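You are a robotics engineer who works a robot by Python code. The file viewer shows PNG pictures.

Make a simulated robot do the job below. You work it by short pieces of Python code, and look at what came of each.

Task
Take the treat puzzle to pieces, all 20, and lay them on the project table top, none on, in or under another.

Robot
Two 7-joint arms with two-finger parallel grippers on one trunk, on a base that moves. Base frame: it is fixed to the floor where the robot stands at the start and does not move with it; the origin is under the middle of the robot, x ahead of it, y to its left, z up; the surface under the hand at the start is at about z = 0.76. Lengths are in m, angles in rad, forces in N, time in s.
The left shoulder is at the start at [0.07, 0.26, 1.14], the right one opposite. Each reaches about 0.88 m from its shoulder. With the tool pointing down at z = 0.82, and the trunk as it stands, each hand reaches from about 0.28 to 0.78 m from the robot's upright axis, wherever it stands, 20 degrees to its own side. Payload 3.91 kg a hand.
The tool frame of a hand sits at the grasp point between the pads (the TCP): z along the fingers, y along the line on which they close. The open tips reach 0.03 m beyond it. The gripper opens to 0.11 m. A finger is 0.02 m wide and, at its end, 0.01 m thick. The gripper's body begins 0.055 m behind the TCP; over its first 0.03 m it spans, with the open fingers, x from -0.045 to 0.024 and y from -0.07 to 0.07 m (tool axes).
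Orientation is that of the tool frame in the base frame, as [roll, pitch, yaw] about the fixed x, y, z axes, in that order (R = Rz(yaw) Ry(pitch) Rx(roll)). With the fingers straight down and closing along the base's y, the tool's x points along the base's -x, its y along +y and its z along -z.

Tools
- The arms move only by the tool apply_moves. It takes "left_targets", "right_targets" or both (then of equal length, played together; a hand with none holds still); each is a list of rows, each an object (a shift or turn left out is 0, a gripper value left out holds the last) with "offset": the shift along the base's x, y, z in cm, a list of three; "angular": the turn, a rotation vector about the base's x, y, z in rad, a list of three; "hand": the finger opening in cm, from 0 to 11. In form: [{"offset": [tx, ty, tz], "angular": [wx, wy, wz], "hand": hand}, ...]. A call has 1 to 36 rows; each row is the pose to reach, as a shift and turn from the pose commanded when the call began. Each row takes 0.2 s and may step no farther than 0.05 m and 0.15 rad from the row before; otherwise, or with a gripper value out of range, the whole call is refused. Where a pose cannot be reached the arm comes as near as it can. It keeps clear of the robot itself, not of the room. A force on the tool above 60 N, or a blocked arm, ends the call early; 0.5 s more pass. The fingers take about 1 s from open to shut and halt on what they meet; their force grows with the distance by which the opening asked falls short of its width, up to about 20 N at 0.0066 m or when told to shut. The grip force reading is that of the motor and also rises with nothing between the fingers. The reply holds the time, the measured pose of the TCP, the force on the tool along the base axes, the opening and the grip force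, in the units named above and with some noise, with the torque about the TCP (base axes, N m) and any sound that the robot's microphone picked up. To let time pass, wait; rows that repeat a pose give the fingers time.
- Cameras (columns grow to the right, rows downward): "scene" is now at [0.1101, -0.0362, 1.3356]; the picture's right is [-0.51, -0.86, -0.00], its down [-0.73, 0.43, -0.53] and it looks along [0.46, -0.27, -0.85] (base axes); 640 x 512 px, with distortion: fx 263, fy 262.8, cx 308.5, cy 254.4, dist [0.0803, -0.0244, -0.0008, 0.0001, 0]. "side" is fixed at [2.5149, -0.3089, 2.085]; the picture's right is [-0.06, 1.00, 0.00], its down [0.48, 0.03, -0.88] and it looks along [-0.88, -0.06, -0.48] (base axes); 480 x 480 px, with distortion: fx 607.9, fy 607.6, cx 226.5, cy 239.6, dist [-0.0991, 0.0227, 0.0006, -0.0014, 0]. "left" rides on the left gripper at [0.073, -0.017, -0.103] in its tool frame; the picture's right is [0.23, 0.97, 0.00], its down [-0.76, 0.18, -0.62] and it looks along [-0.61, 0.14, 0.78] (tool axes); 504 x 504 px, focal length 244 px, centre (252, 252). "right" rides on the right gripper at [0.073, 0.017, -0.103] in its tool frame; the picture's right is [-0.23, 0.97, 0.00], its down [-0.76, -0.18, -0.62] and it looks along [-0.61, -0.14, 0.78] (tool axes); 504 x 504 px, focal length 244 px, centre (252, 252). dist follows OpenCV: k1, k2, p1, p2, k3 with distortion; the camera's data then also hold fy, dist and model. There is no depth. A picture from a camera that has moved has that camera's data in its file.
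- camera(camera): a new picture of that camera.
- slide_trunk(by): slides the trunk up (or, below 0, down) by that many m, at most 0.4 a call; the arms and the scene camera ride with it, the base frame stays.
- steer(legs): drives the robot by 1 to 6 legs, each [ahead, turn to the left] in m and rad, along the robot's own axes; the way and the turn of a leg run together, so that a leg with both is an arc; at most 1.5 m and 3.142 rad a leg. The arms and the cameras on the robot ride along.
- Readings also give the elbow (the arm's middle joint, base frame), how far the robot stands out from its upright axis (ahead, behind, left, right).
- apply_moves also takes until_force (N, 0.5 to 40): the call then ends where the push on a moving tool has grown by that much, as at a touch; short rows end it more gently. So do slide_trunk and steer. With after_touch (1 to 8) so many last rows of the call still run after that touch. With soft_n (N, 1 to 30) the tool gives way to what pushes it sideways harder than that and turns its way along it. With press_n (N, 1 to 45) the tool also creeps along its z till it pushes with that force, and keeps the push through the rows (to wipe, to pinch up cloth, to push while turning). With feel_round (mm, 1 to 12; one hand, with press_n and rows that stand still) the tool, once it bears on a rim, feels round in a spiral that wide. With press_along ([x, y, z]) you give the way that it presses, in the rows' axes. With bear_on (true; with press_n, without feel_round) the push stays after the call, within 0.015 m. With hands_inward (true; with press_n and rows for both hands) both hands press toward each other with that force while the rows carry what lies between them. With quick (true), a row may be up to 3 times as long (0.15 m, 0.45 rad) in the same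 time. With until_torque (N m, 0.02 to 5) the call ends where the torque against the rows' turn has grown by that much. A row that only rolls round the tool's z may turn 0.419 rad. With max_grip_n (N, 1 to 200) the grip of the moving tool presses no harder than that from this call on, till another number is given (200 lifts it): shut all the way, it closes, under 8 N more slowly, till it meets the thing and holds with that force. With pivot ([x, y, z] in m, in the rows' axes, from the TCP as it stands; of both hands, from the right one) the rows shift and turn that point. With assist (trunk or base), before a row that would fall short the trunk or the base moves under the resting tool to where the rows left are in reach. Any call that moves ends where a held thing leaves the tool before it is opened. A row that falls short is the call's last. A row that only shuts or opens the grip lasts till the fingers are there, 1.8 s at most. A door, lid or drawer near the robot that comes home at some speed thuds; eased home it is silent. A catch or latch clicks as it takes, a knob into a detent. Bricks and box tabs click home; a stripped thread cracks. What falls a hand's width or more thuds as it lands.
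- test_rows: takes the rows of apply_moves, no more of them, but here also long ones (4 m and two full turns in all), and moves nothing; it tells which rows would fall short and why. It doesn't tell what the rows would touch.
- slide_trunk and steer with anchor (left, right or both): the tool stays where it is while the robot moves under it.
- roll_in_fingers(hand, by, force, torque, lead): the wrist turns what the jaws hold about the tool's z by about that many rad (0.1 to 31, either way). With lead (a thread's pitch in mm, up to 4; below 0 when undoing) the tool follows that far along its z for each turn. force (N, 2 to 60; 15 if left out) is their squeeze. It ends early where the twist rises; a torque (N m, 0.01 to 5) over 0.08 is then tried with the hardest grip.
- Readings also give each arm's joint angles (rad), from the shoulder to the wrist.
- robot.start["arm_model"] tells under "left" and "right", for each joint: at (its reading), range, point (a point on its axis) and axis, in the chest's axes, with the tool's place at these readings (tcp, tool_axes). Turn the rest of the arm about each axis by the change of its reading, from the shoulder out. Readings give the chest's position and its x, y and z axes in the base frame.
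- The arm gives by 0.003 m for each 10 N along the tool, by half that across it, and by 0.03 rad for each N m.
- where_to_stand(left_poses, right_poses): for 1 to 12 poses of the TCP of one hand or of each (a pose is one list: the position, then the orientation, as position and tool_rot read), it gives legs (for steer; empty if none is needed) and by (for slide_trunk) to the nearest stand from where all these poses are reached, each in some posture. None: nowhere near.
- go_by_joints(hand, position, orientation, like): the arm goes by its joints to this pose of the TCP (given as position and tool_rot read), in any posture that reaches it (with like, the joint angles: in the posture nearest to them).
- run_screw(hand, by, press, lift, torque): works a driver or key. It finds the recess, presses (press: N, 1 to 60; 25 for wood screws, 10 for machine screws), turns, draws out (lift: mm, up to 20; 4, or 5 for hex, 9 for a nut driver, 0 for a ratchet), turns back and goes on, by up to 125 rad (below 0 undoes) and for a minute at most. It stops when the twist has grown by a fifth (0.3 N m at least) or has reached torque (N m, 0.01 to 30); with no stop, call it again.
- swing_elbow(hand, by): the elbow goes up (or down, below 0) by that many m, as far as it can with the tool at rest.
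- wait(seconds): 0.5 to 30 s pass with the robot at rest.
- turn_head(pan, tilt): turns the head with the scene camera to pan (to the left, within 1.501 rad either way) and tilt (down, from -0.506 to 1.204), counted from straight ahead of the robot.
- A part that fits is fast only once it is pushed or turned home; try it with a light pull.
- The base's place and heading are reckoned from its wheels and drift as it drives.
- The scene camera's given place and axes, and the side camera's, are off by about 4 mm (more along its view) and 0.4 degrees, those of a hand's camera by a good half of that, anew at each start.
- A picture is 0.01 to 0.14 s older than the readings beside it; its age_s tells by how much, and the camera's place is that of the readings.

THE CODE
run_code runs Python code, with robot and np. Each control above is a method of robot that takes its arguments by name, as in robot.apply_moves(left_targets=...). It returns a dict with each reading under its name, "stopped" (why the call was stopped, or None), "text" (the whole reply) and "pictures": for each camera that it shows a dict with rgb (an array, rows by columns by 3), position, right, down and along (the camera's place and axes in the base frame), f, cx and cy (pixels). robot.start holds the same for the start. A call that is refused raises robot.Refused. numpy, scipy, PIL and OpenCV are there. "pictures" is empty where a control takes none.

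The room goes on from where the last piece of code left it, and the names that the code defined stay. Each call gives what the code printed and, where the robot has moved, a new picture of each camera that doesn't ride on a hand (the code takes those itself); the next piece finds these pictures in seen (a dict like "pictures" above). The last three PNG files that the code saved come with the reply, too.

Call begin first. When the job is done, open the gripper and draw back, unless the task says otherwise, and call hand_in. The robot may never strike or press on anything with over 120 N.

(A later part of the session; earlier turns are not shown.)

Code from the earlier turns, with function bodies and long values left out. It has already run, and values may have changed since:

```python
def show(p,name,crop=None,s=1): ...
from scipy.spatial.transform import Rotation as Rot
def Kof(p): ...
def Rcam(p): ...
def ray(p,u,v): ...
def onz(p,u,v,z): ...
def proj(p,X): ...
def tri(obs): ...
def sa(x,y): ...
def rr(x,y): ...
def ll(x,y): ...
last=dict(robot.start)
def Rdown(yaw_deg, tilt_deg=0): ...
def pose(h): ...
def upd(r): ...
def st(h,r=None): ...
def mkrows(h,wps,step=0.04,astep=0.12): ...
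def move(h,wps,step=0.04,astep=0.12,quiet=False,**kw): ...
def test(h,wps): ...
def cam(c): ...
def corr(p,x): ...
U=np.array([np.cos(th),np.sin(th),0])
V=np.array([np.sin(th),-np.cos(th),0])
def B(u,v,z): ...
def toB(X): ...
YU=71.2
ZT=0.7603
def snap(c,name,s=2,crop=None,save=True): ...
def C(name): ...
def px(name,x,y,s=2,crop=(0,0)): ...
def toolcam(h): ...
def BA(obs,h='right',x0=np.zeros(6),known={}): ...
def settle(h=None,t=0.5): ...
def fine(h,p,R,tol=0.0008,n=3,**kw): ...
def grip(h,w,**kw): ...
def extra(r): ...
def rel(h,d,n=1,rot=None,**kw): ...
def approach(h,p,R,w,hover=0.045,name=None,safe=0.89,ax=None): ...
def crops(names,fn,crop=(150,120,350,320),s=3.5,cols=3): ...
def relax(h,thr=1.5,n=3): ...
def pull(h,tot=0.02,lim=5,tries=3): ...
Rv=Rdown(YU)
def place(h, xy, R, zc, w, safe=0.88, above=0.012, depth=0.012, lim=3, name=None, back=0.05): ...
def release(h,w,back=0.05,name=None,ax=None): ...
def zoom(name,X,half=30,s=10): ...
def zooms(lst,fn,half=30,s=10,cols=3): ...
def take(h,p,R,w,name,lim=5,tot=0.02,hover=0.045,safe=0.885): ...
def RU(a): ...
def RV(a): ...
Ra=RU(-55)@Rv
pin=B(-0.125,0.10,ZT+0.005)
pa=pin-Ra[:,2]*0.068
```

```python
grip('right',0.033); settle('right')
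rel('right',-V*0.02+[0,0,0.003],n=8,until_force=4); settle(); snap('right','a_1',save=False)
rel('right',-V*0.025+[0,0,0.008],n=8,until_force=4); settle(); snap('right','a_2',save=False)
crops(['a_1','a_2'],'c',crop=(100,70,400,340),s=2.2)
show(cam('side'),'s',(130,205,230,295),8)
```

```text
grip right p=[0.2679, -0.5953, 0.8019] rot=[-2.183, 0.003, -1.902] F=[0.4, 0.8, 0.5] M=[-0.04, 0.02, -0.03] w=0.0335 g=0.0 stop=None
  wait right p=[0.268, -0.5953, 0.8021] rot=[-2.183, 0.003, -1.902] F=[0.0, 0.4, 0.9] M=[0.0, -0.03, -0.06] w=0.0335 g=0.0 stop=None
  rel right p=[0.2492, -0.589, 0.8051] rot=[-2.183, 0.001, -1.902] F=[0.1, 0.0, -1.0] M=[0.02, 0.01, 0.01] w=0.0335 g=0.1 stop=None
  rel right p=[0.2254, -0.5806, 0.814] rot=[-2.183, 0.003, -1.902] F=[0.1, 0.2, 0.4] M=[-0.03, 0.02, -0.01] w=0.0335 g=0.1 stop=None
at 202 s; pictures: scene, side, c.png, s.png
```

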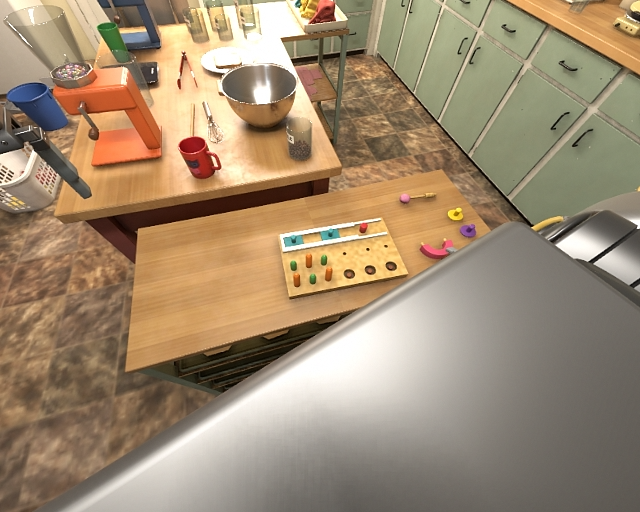

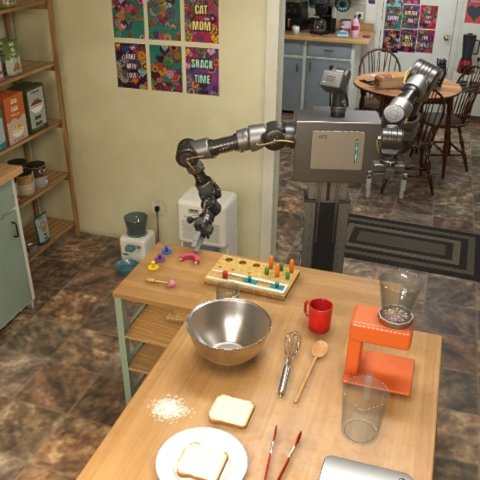

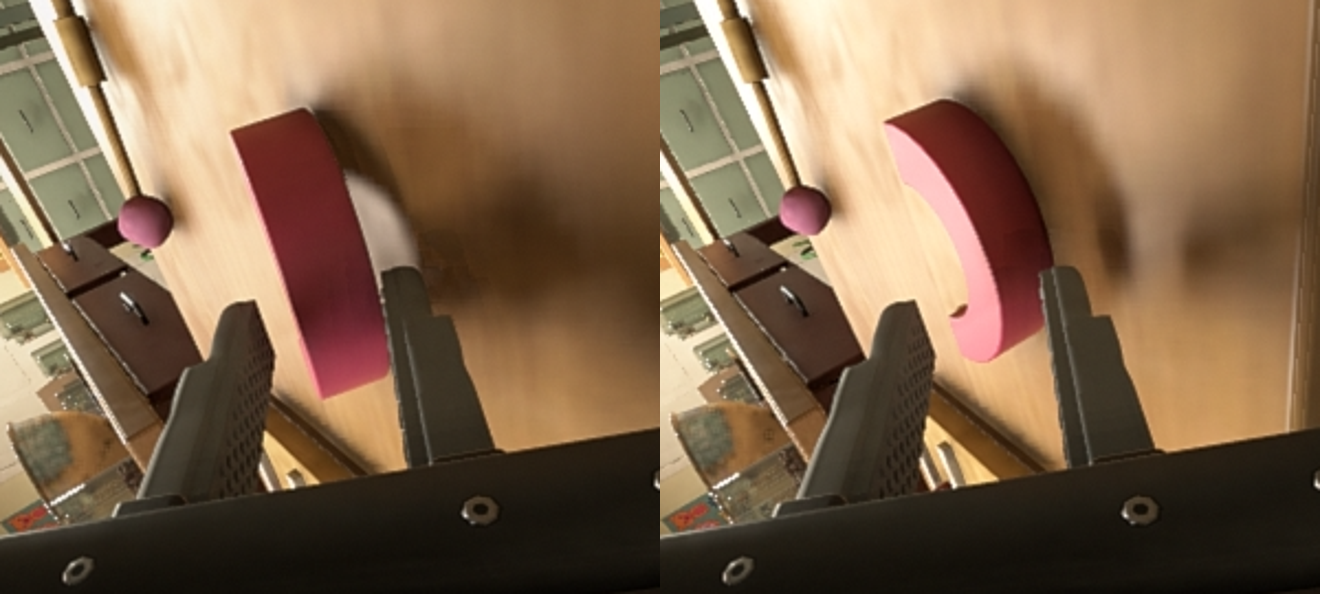

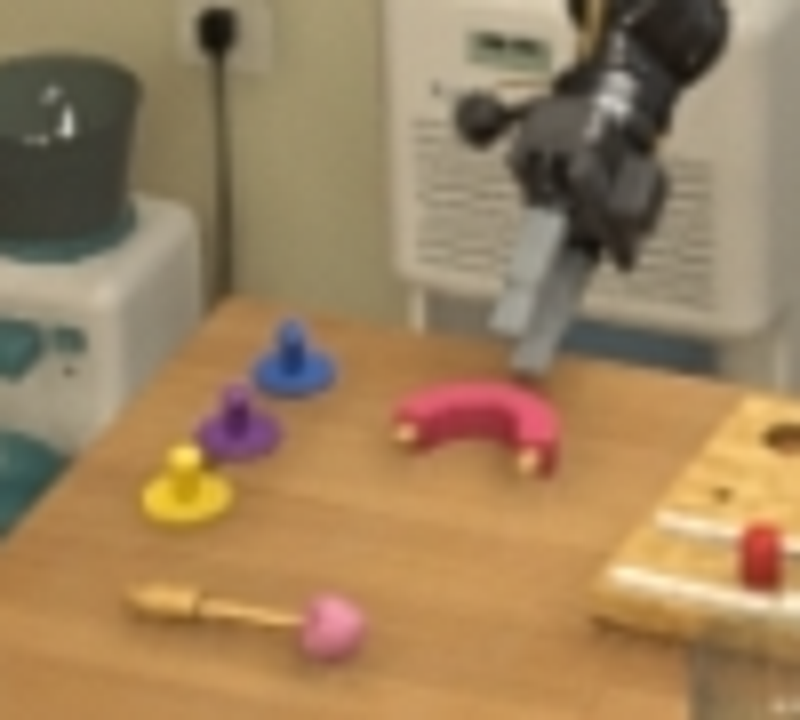

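```python
rel('right',[0,0,0.06],n=3)
move('right',[(B(-0.06,0.08,0.92),Rv)],step=0.03,astep=0.12)
Rg=Rdown(YU,-45)
T=B(0.0771,0.171,0.8025); pg=T-Rg[:,2]*0.03
print(test('right',[(pg+[0,0,0.06],Rg),(pg,Rg)]))
approach('right',pg,Rg,0.032,name='r',hover=0.04,safe=0.88)
crops(['r_h','r_o'],'c',s=3)
```

```text
rel right p=[0.2262, -0.578, 0.8723] rot=[-2.183, 0.003, -1.902] F=[0.3, 0.3, -0.3] M=[0.04, -0.01, -0.02] w=0.0335 g=0.1 stop=None
right p=[0.3218, -0.547, 0.9212] rot=[-3.139, -0.002, -1.898] F=[0.7, 0.4, -0.1] M=[0.01, -0.02, -0.06] w=0.0335 g=0.1 stop=None
every row is in reach
  fine err mm [ 0.3 -1.5 -0.4]
  fine err mm [0.7 0.6 0.5]
at 215 s; pictures: scene, side, c.png
```

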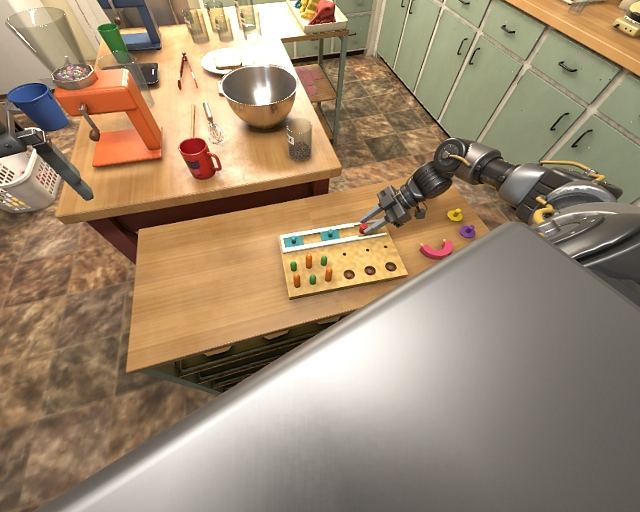

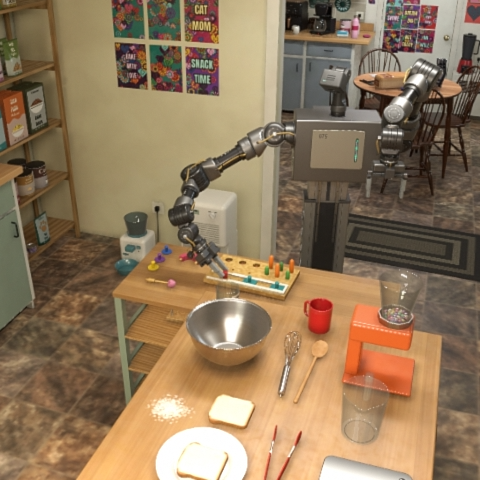

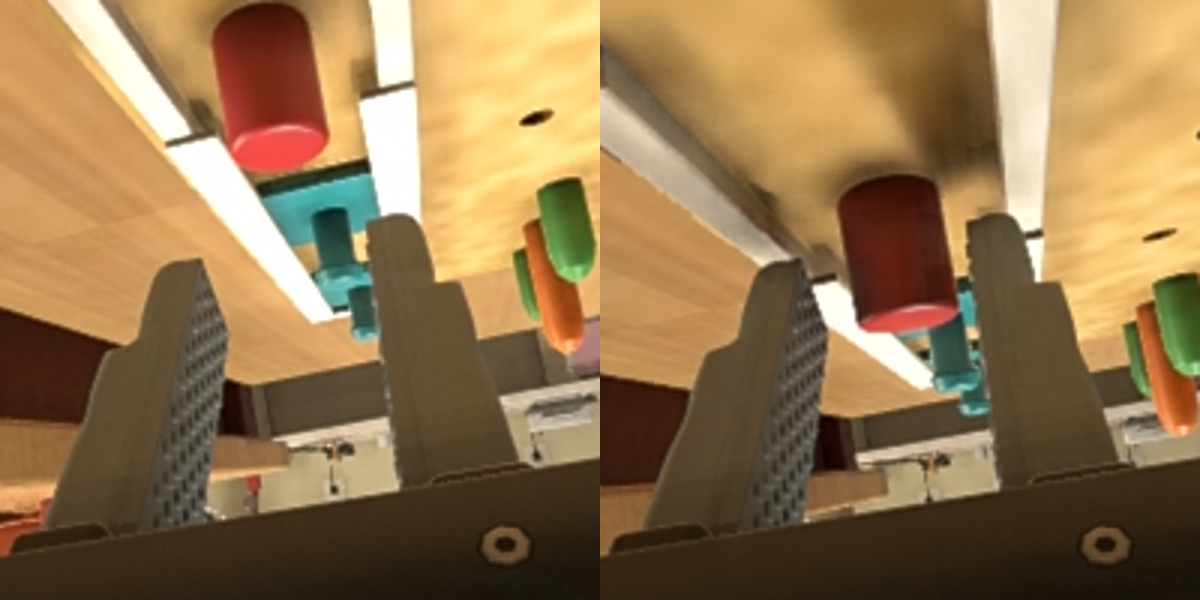

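```python
q=C('r_o')
o=px('r_o',910-600,316,s=3,crop=(150,120)); X=onz(*o,0.8124); print(toB(X)); p,R=pose('right'); print(R.T@(X-p))
o=px('r_h',282,148,s=3,crop=(150,120)); X=onz(*o,0.8124); print(toB(X))
rel('right',-V*0.0015+[0,0,-0.002],n=2,until_force=3)
grip('right',0.0); relax('right'); snap('right','r_g',save=False); zg=pose('right')[0][2]
ok=pull('right',0.022,6); settle('right'); snap('right','r_p',save=False); print(ok)
crops(['r_g','r_p'],'c',s=3)
```

```text
[0.0821 0.1709 0.8124]
[-0.0094  0.0005  0.0264]
[0.0783 0.1712 0.8124]
  rel right p=[0.4448, -0.4629, 0.8237] rot=[3.14, 0.793, -1.896] F=[0.5, -0.7, 0.4] M=[0.01, 0.0, -0.02] w=0.0321 g=0.0 stop=None
  grip right p=[0.4444, -0.463, 0.8237] rot=[3.138, 0.793, -1.896] F=[-1.1, 0.1, -0.1] M=[-0.01, -0.01, 0.01] w=0.0205 g=19.3 stop=None
  relax right p=[0.4444, -0.463, 0.8237] rot=[3.138, 0.793, -1.896] F=[-0.2, 0.7, 0.6] M=[0.01, 0.01, 0.02] w=0.0205 g=19.8 stop=None
  rel right p=[0.4456, -0.464, 0.8213] rot=[3.14, 0.793, -1.896] F=[-1.7, 1.1, 1.5] M=[0.0, 0.04, 0.01] w=0.0204 g=19.9 stop=stopped in row 3 (right hand): the force on the tool changed by as much as was asked; the commanded pose now lies on the row's line, as far along as the tool got
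  wait right p=[0.4456, -0.464, 0.8213] rot=[3.138, 0.793, -1.896] F=[-0.3, 1.3, 0.7] M=[-0.02, 0.03, 0.01] w=0.0204 g=20.4 stop=None
  wait right p=[0.4456, -0.464, 0.8213] rot=[3.138, 0.793, -1.896] F=[0.2, 0.6, 1.7] M=[0.07, 0.01, 0.01] w=0.0204 g=20.5 stop=None
False
at 220 s; pictures: scene, side, c.png
```

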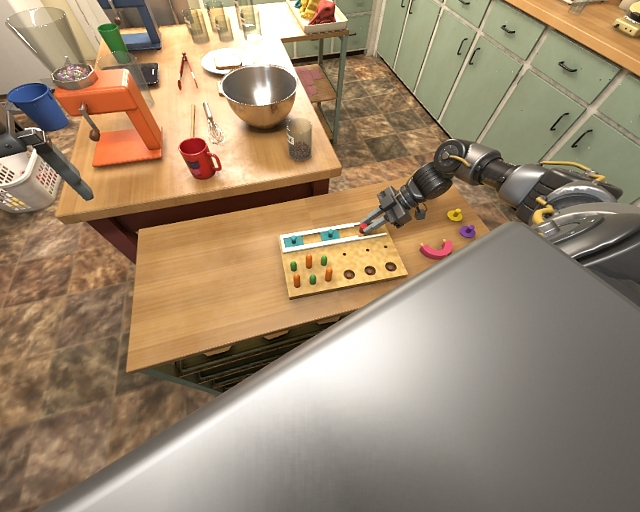

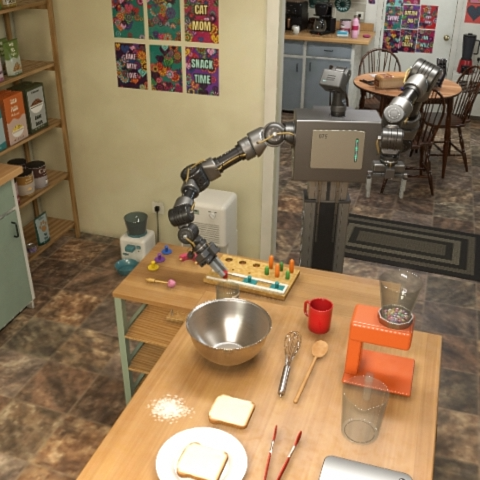

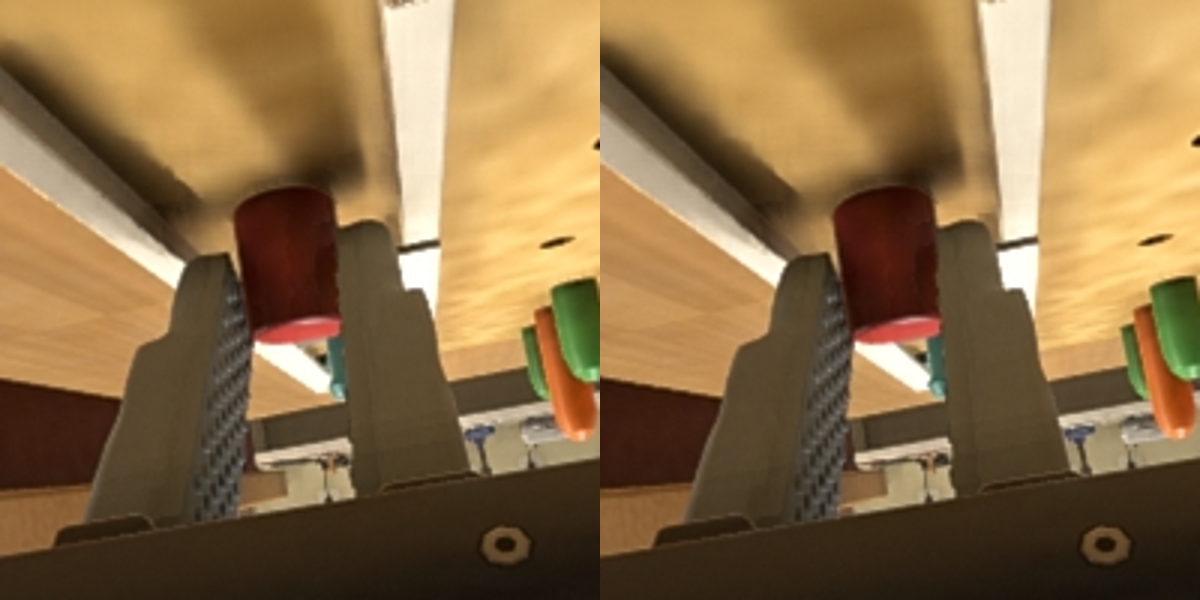

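```python
n=0
for i in range(6):
    r=upd(robot.apply_moves(right_targets=[dict(offset=[0,0,0.1])])); extra(r); n+=1
    settle(t=0.7); print(i,st('right'))
    if 'heard' in r['text'] or last['right_force'][2]<-12: break
snap('right','r_p2',save=False)
crops(['r_g','r_p2'],'c',crop=(60,0,420,340),s=2)
show(cam('side'),'s',(190,230,310,310),8)
```

```text
0 right p=[0.4456, -0.464, 0.8214] rot=[3.138, 0.793, -1.898] F=[-0.8, 0.4, -1.4] M=[0.02, 0.04, 0.02] w=0.0204 g=19.8 stop=None
1 right p=[0.4457, -0.4639, 0.8214] rot=[3.137, 0.789, -1.9] F=[-0.9, 0.8, -6.2] M=[-0.07, 0.03, -0.01] w=0.0204 g=20.1 stop=None
2 right p=[0.4465, -0.4639, 0.8244] rot=[3.138, 0.789, -1.9] F=[1.1, 0.8, -7.6] M=[-0.11, 0.04, 0.0] w=0.0204 g=19.4 stop=None
3 right p=[0.4453, -0.4633, 0.8245] rot=[3.141, 0.789, -1.896] F=[0.5, -0.7, -6.9] M=[-0.17, 0.0, -0.04] w=0.0203 g=19.8 stop=None
4 right p=[0.4457, -0.4639, 0.825] rot=[3.136, 0.79, -1.899] F=[0.1, 1.4, -7.5] M=[-0.06, 0.06, 0.05] w=0.0203 g=20.1 stop=None
5 right p=[0.4472, -0.4629, 0.8275] rot=[3.139, 0.794, -1.897] F=[-0.4, 0.9, -1.7] M=[-0.03, 0.06, -0.03] w=0.0203 g=19.9 stop=None
at 227 s; pictures: scene, side, c.png, s.png
```

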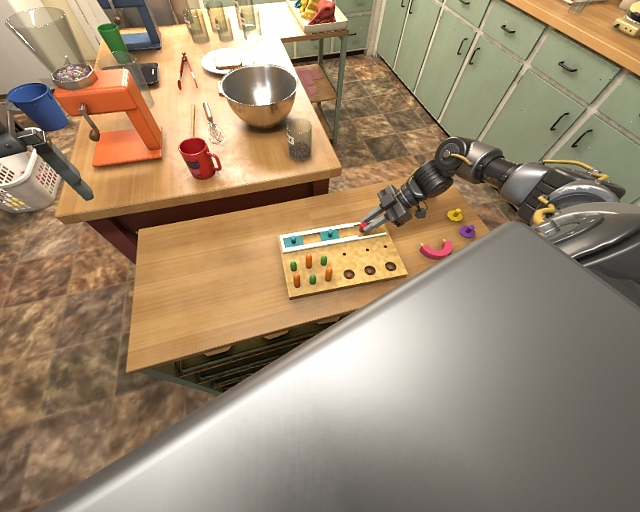

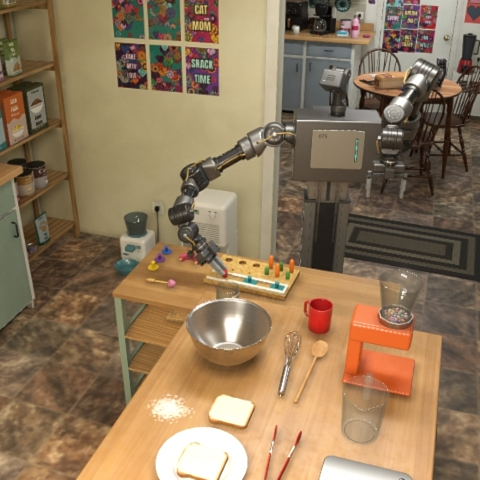

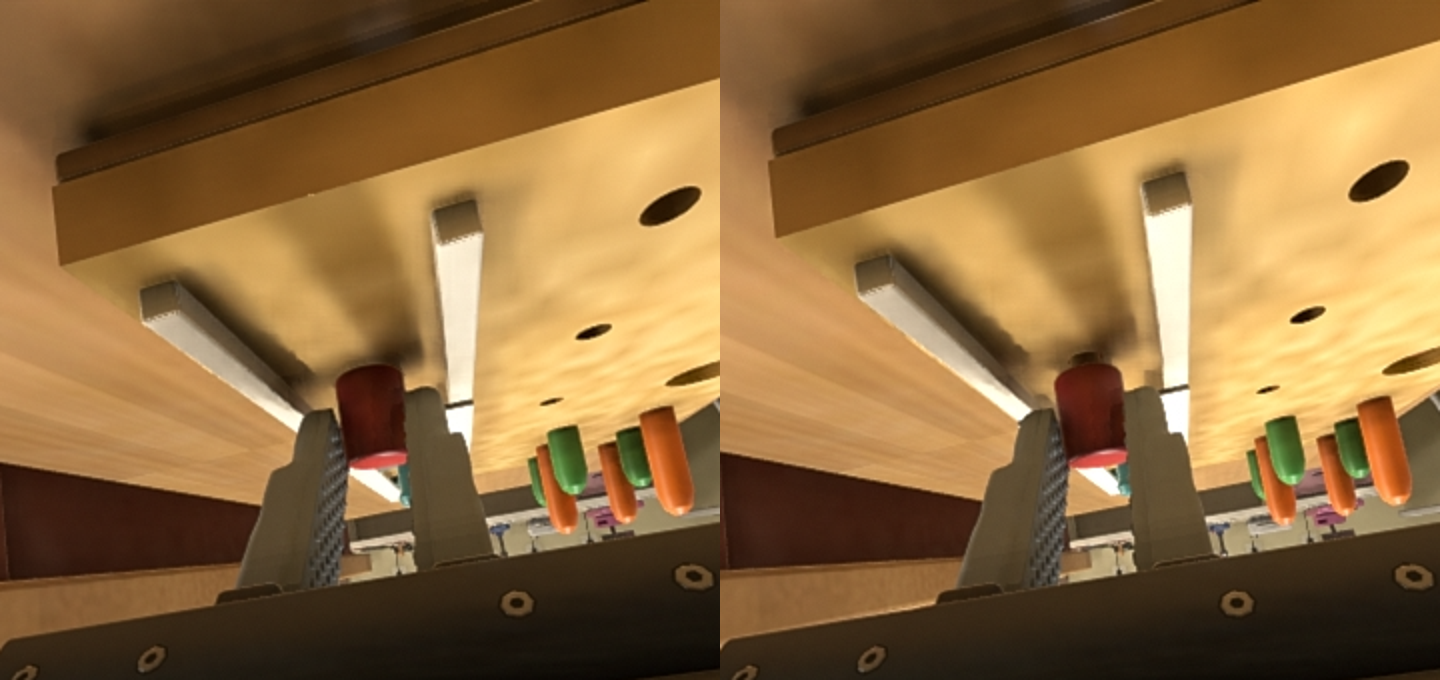

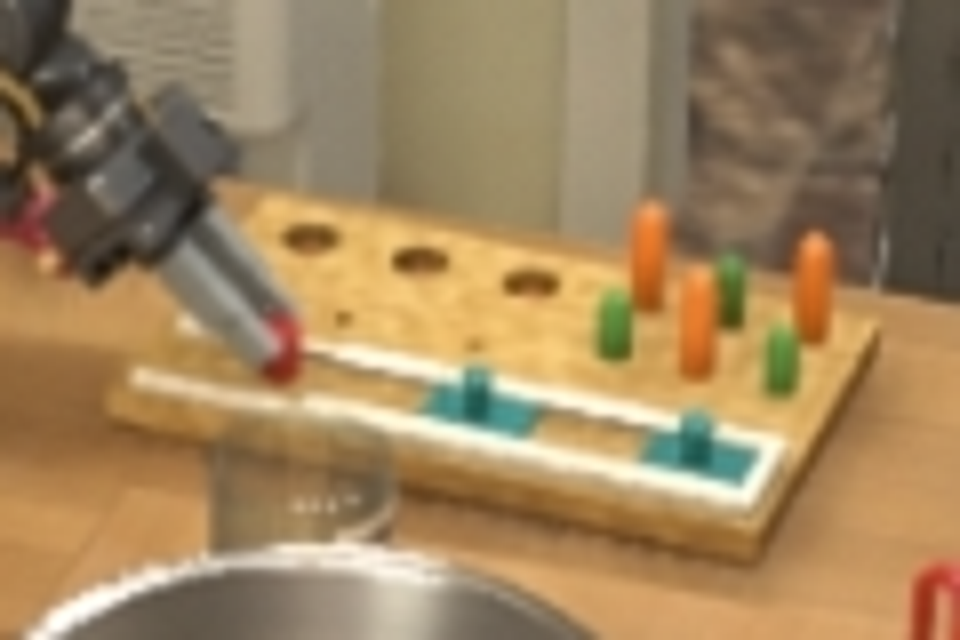

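```python
ok=pull('right',0.022,8); settle('right'); snap('right','r_p',save=False); print(ok)
def lay(h,Txyz,R,w,name,safe=0.89,via=[],above=0.012,lim=2.5,tl=0.03):
    pp=Txyz-R[:,2]*tl
    q,Rq=pose(h)
    wps=[(np.r_[q[:2],max(safe,q[2])],Rq)]+via+[(np.r_[pp[:2],safe],R),(pp+[0,0,above],R)]
    for i in range(len(wps)):
        move(h,[wps[i]],step=0.025,astep=0.1,quiet=True)
    settle()
    r=move(h,[(pp-[0,0,0.01],R)],step=0.0012,until_force=lim,quiet=True); settle(h)
    if not r['stopped']: raise RuntimeError('no touch')
    print('  touch dz',pose(h)[0][2]-pp[2]); snap(h,name+'_d',save=False)
if ok:
    Rp=Rdown(YU,45)
    print(test('right',[(B(-0.12,0.19,0.89),Rp),(B(-0.12,0.19,0.79),Rp)]))
    lay('right',B(-0.14,0.19,ZT+0.0105),Rp,0.036,'r')
    crops(['r_p','r_d'],'c',s=3)
    show(cam('side'),'s',(130,215,230,305),8)
```

```text
rel right p=[0.4452, -0.4651, 0.851] rot=[-3.14, 0.791, -1.897] F=[-0.6, 0.6, -1.3] M=[0.02, -0.03, -0.03] w=0.0203 g=20.3 stop=None
   NOTE: ['heard: pop']
  wait right p=[0.4452, -0.465, 0.8509] rot=[-3.14, 0.791, -1.897] F=[1.5, -0.3, 0.4] M=[0.01, -0.02, -0.01] w=0.0203 g=20.0 stop=None
True
every row is in reach
right p=[0.407, -0.635, 0.7921] rot=[3.14, -0.785, -1.892] F=[0.4, -0.7, 0.1] M=[0.03, -0.03, -0.04] w=0.0203 g=20.0 stop=stopped in row 12 (right hand): the force on the tool changed by as much as was asked; the commanded pose now lies on the row's line, as far along as the tool got
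  wait right p=[0.4074, -0.6347, 0.7933] rot=[3.14, -0.785, -1.894] F=[1.2, 0.1, 1.2] M=[-0.01, 0.03, 0.0] w=0.0203 g=20.4 stop=None
  touch dz 0.0012867965644036694
at 240 s; pictures: scene, side, c.png, s.png
```

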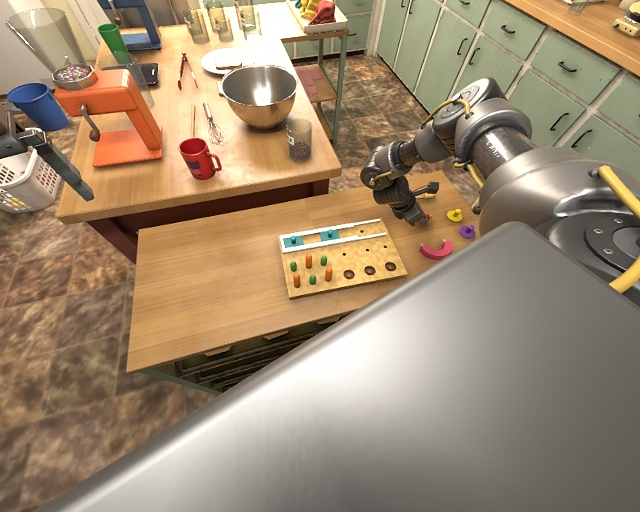

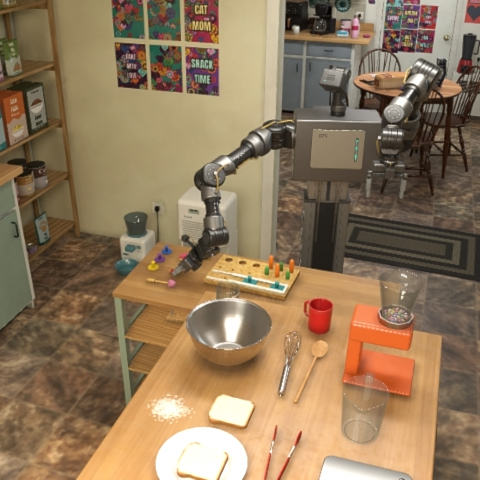

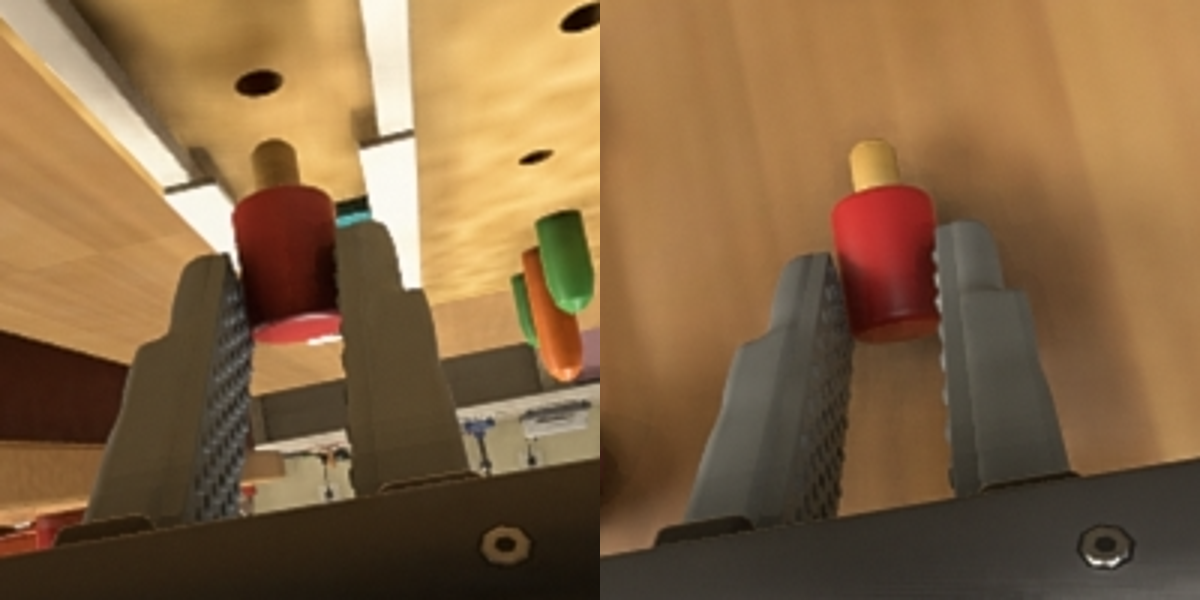

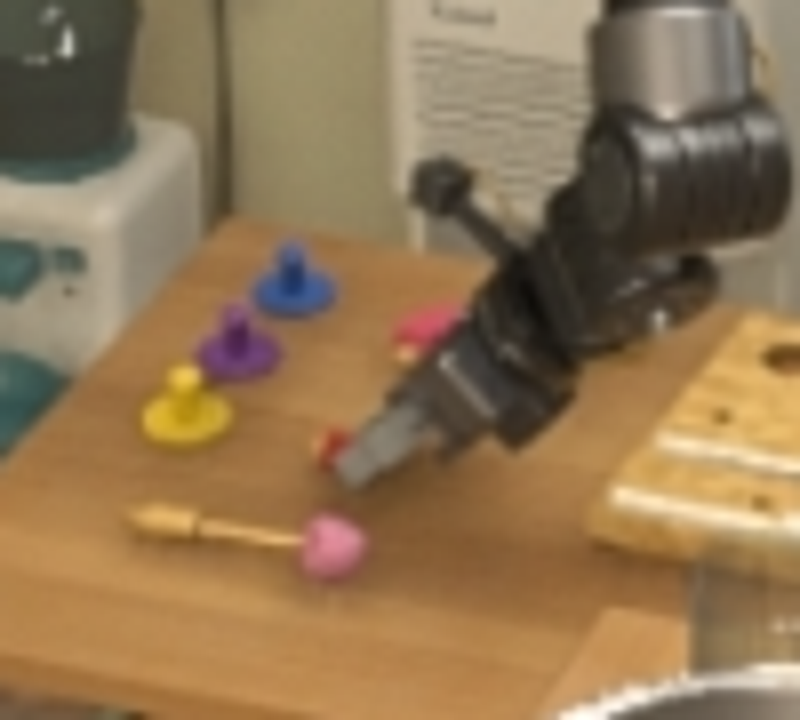

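```python
release('right',0.036,0.05,'r')
crops(['r_r','r_b'],'c2',s=2.5)
approach('right',B(0.181,0.171,0.8295),Rv,0.032,name='s1',safe=0.89)
grip('right',0.0); relax('right'); snap('right','s1_g',save=False)
r=rel('right',-U*0.03,n=10,until_force=6); settle('right'); snap('right','s1_s',save=False)
crops(['s1_o','s1_g','s1_s'],'c',s=2.5)
```

```text
grip right p=[0.4075, -0.6349, 0.7931] rot=[3.14, -0.785, -1.894] F=[0.3, -0.8, -0.5] M=[0.02, 0.01, 0.01] w=0.0275 g=0.1 stop=None
  grip right p=[0.4077, -0.6349, 0.7928] rot=[3.14, -0.785, -1.894] F=[0.1, -0.7, 0.0] M=[-0.05, -0.01, 0.0] w=0.0362 g=0.0 stop=None
  rel right p=[0.4081, -0.634, 0.844] rot=[-3.141, -0.784, -1.893] F=[-0.2, 0.6, 0.5] M=[0.02, 0.0, 0.02] w=0.0362 g=0.2 stop=None
  fine err mm [ 0.4  0.7 -0.1]
  fine err mm [-0.5  0.1 -0.6]
  grip right p=[0.4858, -0.3459, 0.8288] rot=[-3.136, -0.002, -1.898] F=[0.7, 0.5, 0.3] M=[0.01, -0.01, 0.01] w=0.0162 g=20.0 stop=None
  relax right p=[0.4858, -0.3459, 0.8288] rot=[-3.136, -0.002, -1.898] F=[-0.1, 0.3, -0.7] M=[0.01, 0.01, -0.01] w=0.0161 g=20.1 stop=None
  rel right p=[0.4756, -0.3747, 0.83] rot=[-3.136, 0.0, -1.898] F=[-0.5, -0.1, 0.3] M=[-0.03, 0.01, 0.02] w=0.0161 g=19.6 stop=None
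  wait right p=[0.4757, -0.3747, 0.8301] rot=[-3.136, -0.002, -1.898] F=[-0.4, 0.4, 0.0] M=[0.03, 0.0, 0.0] w=0.0161 g=19.8 stop=None
at 258 s; pictures: scene, side, c2.png, c.png
```

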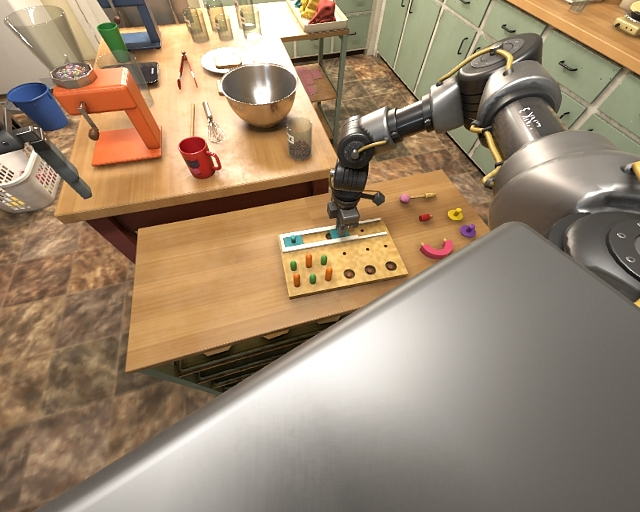

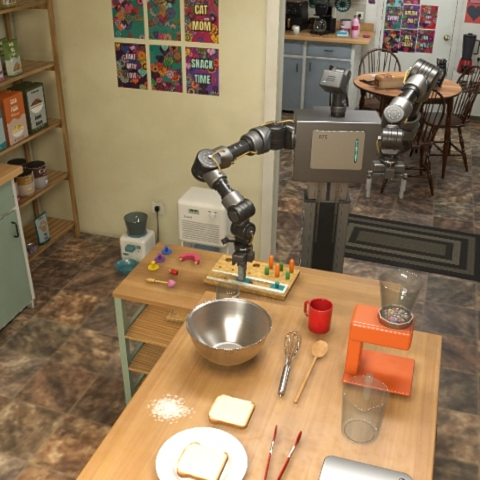

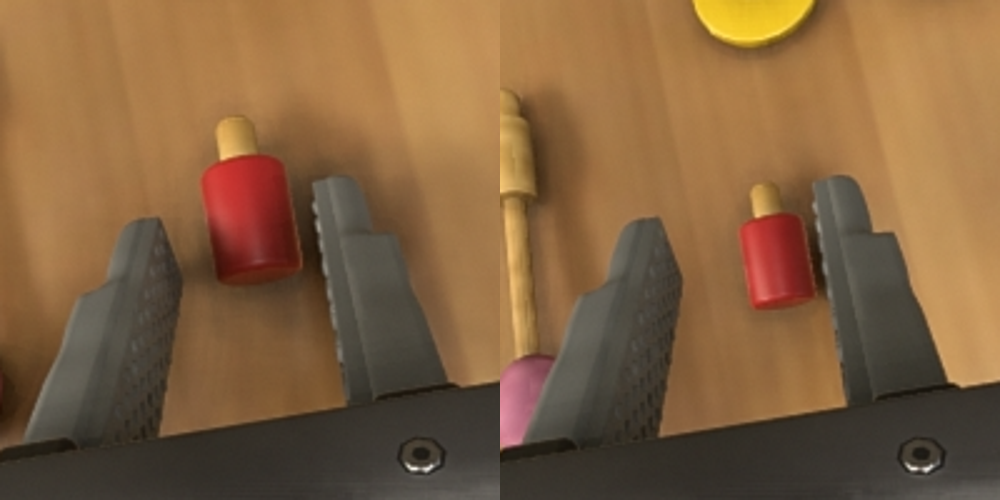

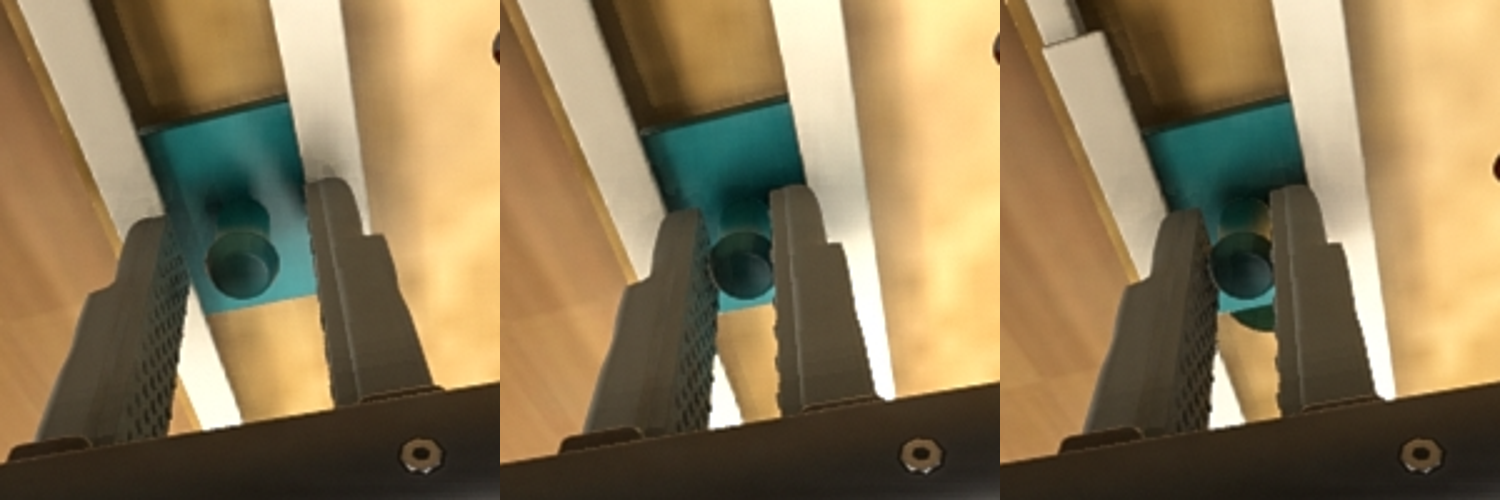

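```python
r=rel('right',-U*0.09,n=18,until_force=6); settle('right'); snap('right','s1_s',save=False)
if not r['stopped']:
    zg=pose('right')[0][2]
    ok=pull('right',0.02,4); snap('right','s1_p',save=False)
    if ok:
        place('right',B(-0.075,0.175,0),Rv,zg-0.024,0.034,name='s1')
        crops(['s1_s','s1_p','s1_d','s1_b'],'c',crop=(125,70,375,320),s=2.2,cols=2)
show(cam('scene'),'a',(270,180,490,300),5)
```

```text
rel right p=[0.445, -0.4597, 0.83] rot=[-3.136, 0.001, -1.898] F=[1.1, 0.7, 0.6] M=[0.02, -0.02, 0.0] w=0.0161 g=20.4 stop=None
  wait right p=[0.4452, -0.4599, 0.8296] rot=[-3.137, 0.001, -1.898] F=[-0.7, -0.8, -0.6] M=[-0.03, 0.01, -0.03] w=0.0161 g=20.1 stop=None
  rel right p=[0.4464, -0.4588, 0.8491] rot=[-3.137, 0.001, -1.898] F=[-0.4, 0.4, -0.5] M=[-0.01, 0.01, 0.0] w=0.0161 g=20.4 stop=None
right p=[0.4067, -0.5896, 0.8038] rot=[-3.137, 0.001, -1.897] F=[-0.4, 1.1, 1.0] M=[0.04, -0.02, -0.01] w=0.0161 g=19.9 stop=stopped in row 12 (right hand): the force on the tool changed by as much as was asked; the commanded pose now lies on the row's line, as far along as the tool got
  wait right p=[0.4067, -0.5896, 0.8038] rot=[-3.137, 0.001, -1.897] F=[-0.2, -0.1, 1.5] M=[0.01, -0.03, 0.0] w=0.0161 g=19.7 stop=None
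  touch z 0.8038 expected 0.8056
  grip right p=[0.4062, -0.5894, 0.8039] rot=[3.136, 0.003, -1.898] F=[-0.2, -0.4, 0.0] M=[0.0, -0.01, 0.0] w=0.0228 g=0.0 stop=None
  grip right p=[0.4065, -0.5894, 0.8037] rot=[3.136, 0.005, -1.898] F=[-0.1, -0.4, -0.2] M=[0.01, -0.01, -0.02] w=0.0342 g=0.0 stop=None
  rel right p=[0.4067, -0.5894, 0.853] rot=[3.136, 0.003, -1.898] F=[-0.5, 0.0, -0.5] M=[0.0, -0.03, -0.02] w=0.0342 g=0.0 stop=None
at 275 s; pictures: scene, side, c.png, a.png
```

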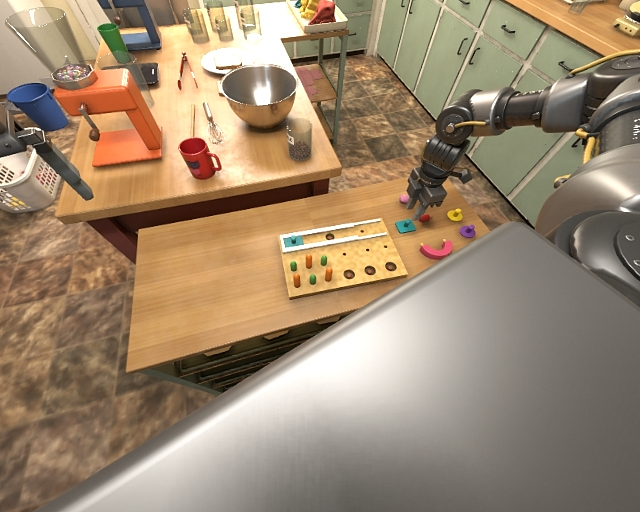

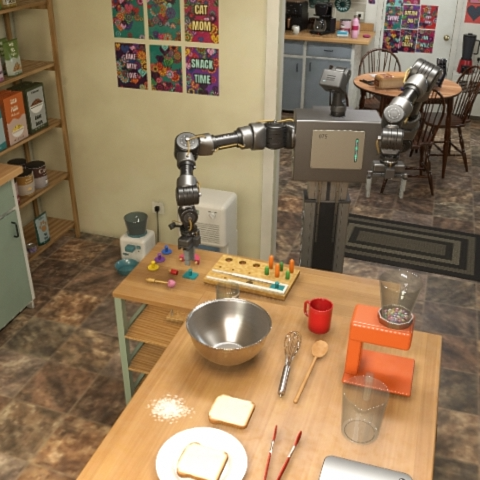

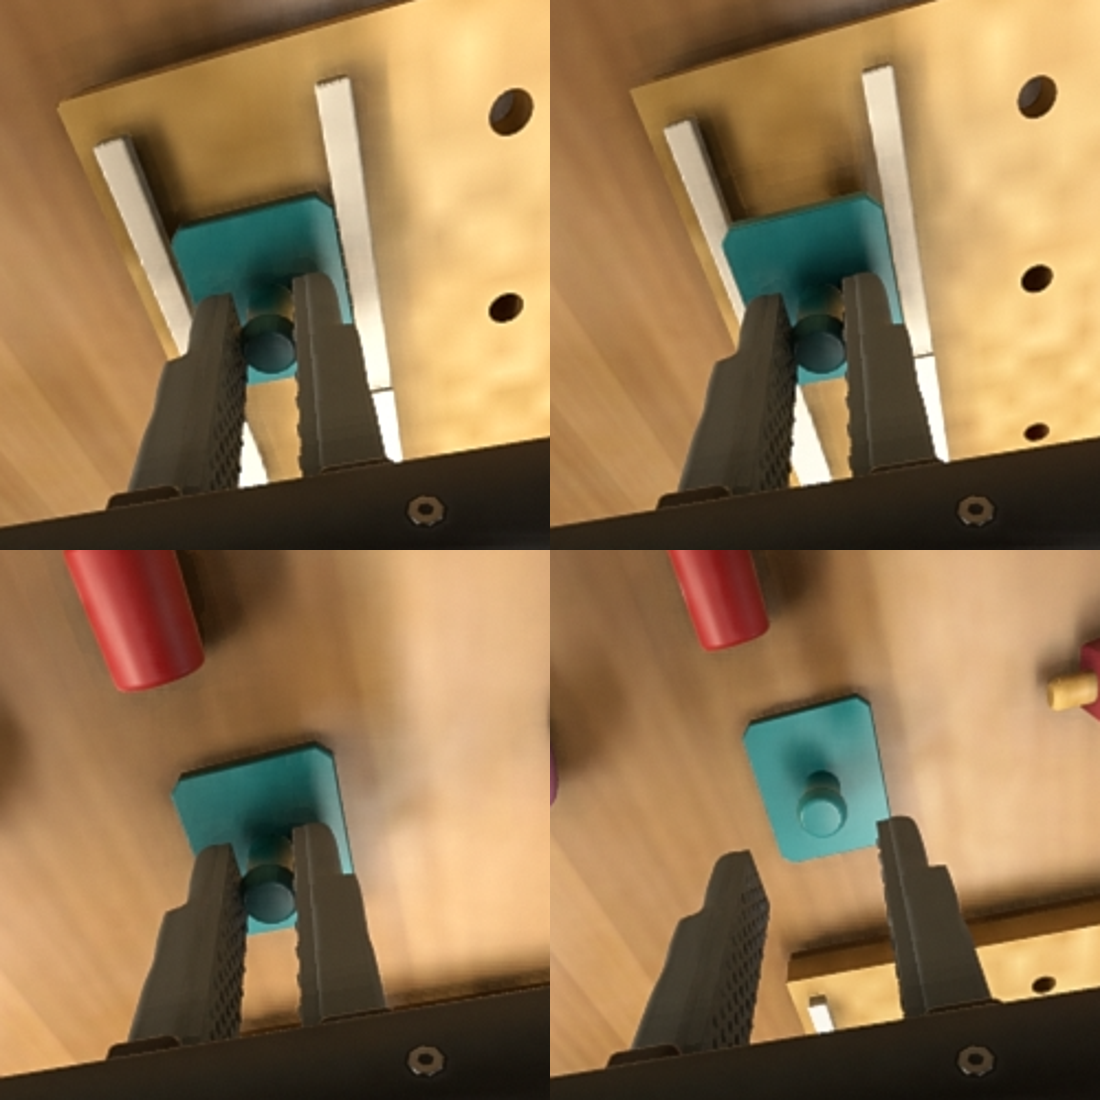

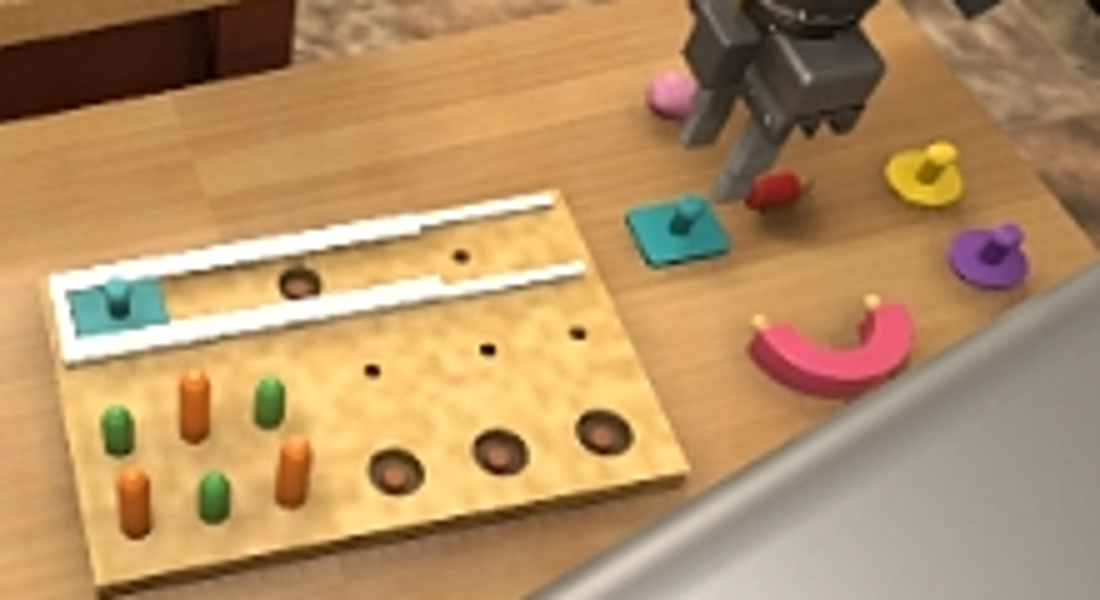

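```python
print(test('right',[(B(0.294,0.171,0.89),Rv),(B(0.294,0.171,0.8295),Rv),(B(0.06,0.171,0.8295),Rv)]))
approach('right',B(0.2943,0.171,0.8295),Rv,0.032,name='s2',safe=0.89)
grip('right',0.0); relax('right'); snap('right','s2_g',save=False)
r=rel('right',-U*0.114,n=22,until_force=6); settle('right')
if not r['stopped']:
    r=rel('right',-U*0.12,n=22,until_force=6); settle('right')
snap('right','s2_s',save=False)
crops(['s2_o','s2_g','s2_s'],'c',crop=(125,70,375,320),s=2)
```

```text
every row is in reach
  fine err mm [ 0.4 -0.1 -1.2]
  fine err mm [-0.   0.2  0.2]
  grip right p=[0.5228, -0.2384, 0.8295] rot=[3.141, 0.0, -1.899] F=[0.8, 0.4, -0.3] M=[-0.01, 0.0, 0.02] w=0.0167 g=20.0 stop=None
  relax right p=[0.5228, -0.2384, 0.8295] rot=[3.141, -0.002, -1.899] F=[-0.6, -0.2, 0.4] M=[0.05, 0.02, -0.02] w=0.0158 g=20.0 stop=None
  rel right p=[0.4856, -0.3462, 0.8284] rot=[3.141, 0.0, -1.899] F=[0.0, -0.5, -0.3] M=[0.01, 0.0, 0.0] w=0.0158 g=20.0 stop=None
  wait right p=[0.4856, -0.3463, 0.8284] rot=[3.141, 0.0, -1.899] F=[-0.4, 0.1, 0.8] M=[0.03, 0.01, 0.04] w=0.0158 g=19.9 stop=None
  rel right p=[0.4471, -0.4597, 0.8296] rot=[3.141, 0.0, -1.899] F=[0.7, 0.5, 0.9] M=[0.0, -0.03, -0.01] w=0.0158 g=20.1 stop=None
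  wait right p=[0.447, -0.4597, 0.8296] rot=[3.141, 0.0, -1.899] F=[-0.4, 0.6, 0.1] M=[0.04, -0.04, 0.01] w=0.0158 g=20.2 stop=None
at 299 s; pictures: scene, side, c.png
```

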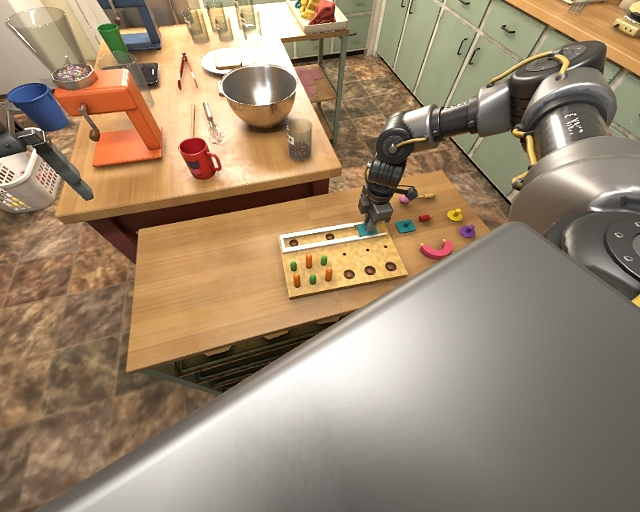

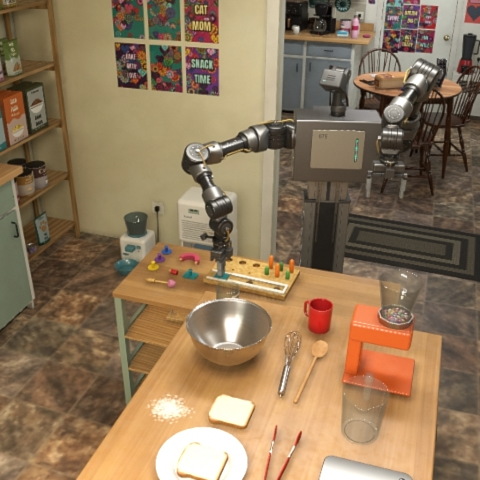

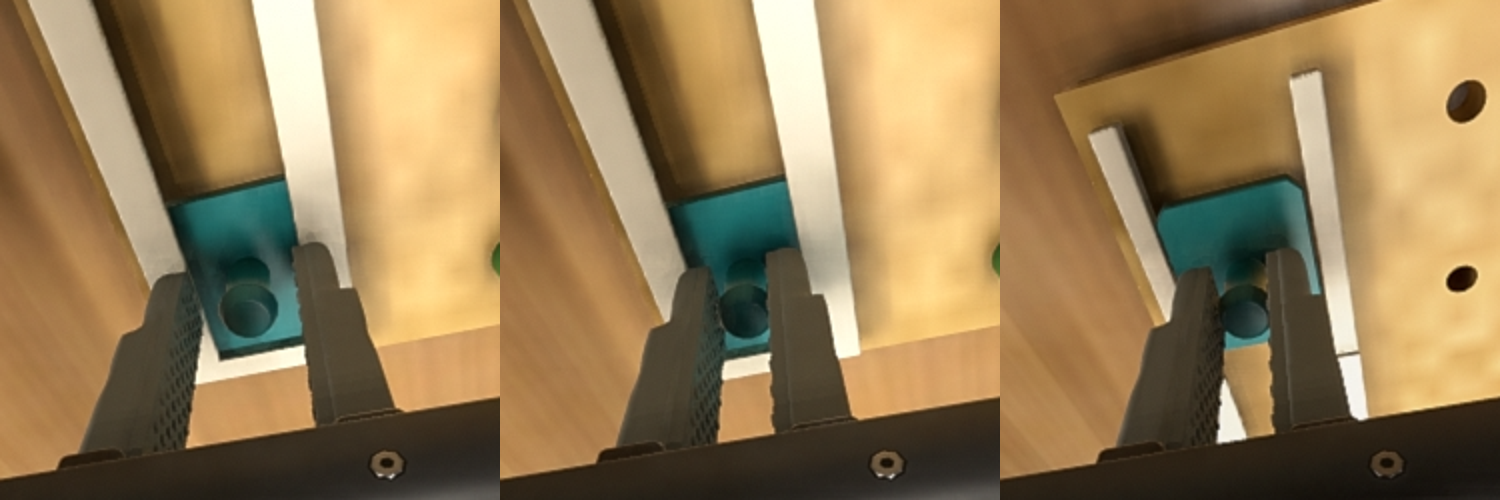

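```python
zg=pose('right')[0][2]
ok=pull('right',0.02,4)
if ok:
    place('right',B(-0.035,0.315,0),Rv,zg-0.025,0.034,name='s2')
    crops(['s2_d','s2_b'],'c',crop=(125,70,375,320),s=2.2,cols=2)
    move('right',[(B(-0.035,0.315,0.90),Rv),(B(0.28,0.15,0.895),Rdown(YU,5),0.1)],step=0.035); settle(t=1); snap('right','v12')
    move('right',[(B(0.32,0.07,0.895),Rdown(YU,0),0.1)],step=0.035); settle(t=1); snap('right','v13')
```

```text
rel right p=[0.4476, -0.4605, 0.8489] rot=[3.141, 0.0, -1.899] F=[-0.5, -0.4, -0.2] M=[0.03, -0.01, -0.01] w=0.0158 g=19.9 stop=None
right p=[0.553, -0.5966, 0.8047] rot=[3.141, 0.0, -1.899] F=[0.1, 0.2, 0.0] M=[0.01, 0.03, 0.02] w=0.0158 g=20.2 stop=stopped in row 11 (right hand): the force on the tool changed by as much as was asked; the commanded pose now lies on the row's line, as far along as the tool got
  wait right p=[0.5531, -0.5966, 0.8046] rot=[3.141, 0.0, -1.899] F=[0.2, -0.4, 1.3] M=[-0.02, -0.03, -0.02] w=0.0158 g=20.2 stop=None
  touch z 0.8046 expected 0.8046
  grip right p=[0.5523, -0.5951, 0.8053] rot=[3.141, 0.0, -1.899] F=[-0.1, -0.3, 0.3] M=[-0.01, 0.04, -0.05] w=0.0229 g=0.2 stop=None
  grip right p=[0.5529, -0.5946, 0.8038] rot=[3.141, 0.0, -1.899] F=[0.3, -1.0, 0.3] M=[0.03, -0.01, -0.01] w=0.0338 g=0.1 stop=None
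  rel right p=[0.5517, -0.5965, 0.8544] rot=[3.141, 0.0, -1.899] F=[0.7, -0.1, 1.1] M=[-0.03, -0.03, -0.01] w=0.0338 g=0.1 stop=None
right p=[0.4985, -0.2451, 0.8941] rot=[3.141, -0.091, -1.901] F=[-0.4, 0.3, 0.5] M=[0.03, -0.01, 0.0] w=0.1001 g=0.1 stop=None
right p=[0.4355, -0.1808, 0.8951] rot=[-3.14, 0.002, -1.899] F=[-0.2, 0.2, 0.3] M=[-0.02, 0.0, 0.0] w=0.1001 g=0.1 stop=None
at 319 s; pictures: scene, side, c.png, v12.png, v13.png
```

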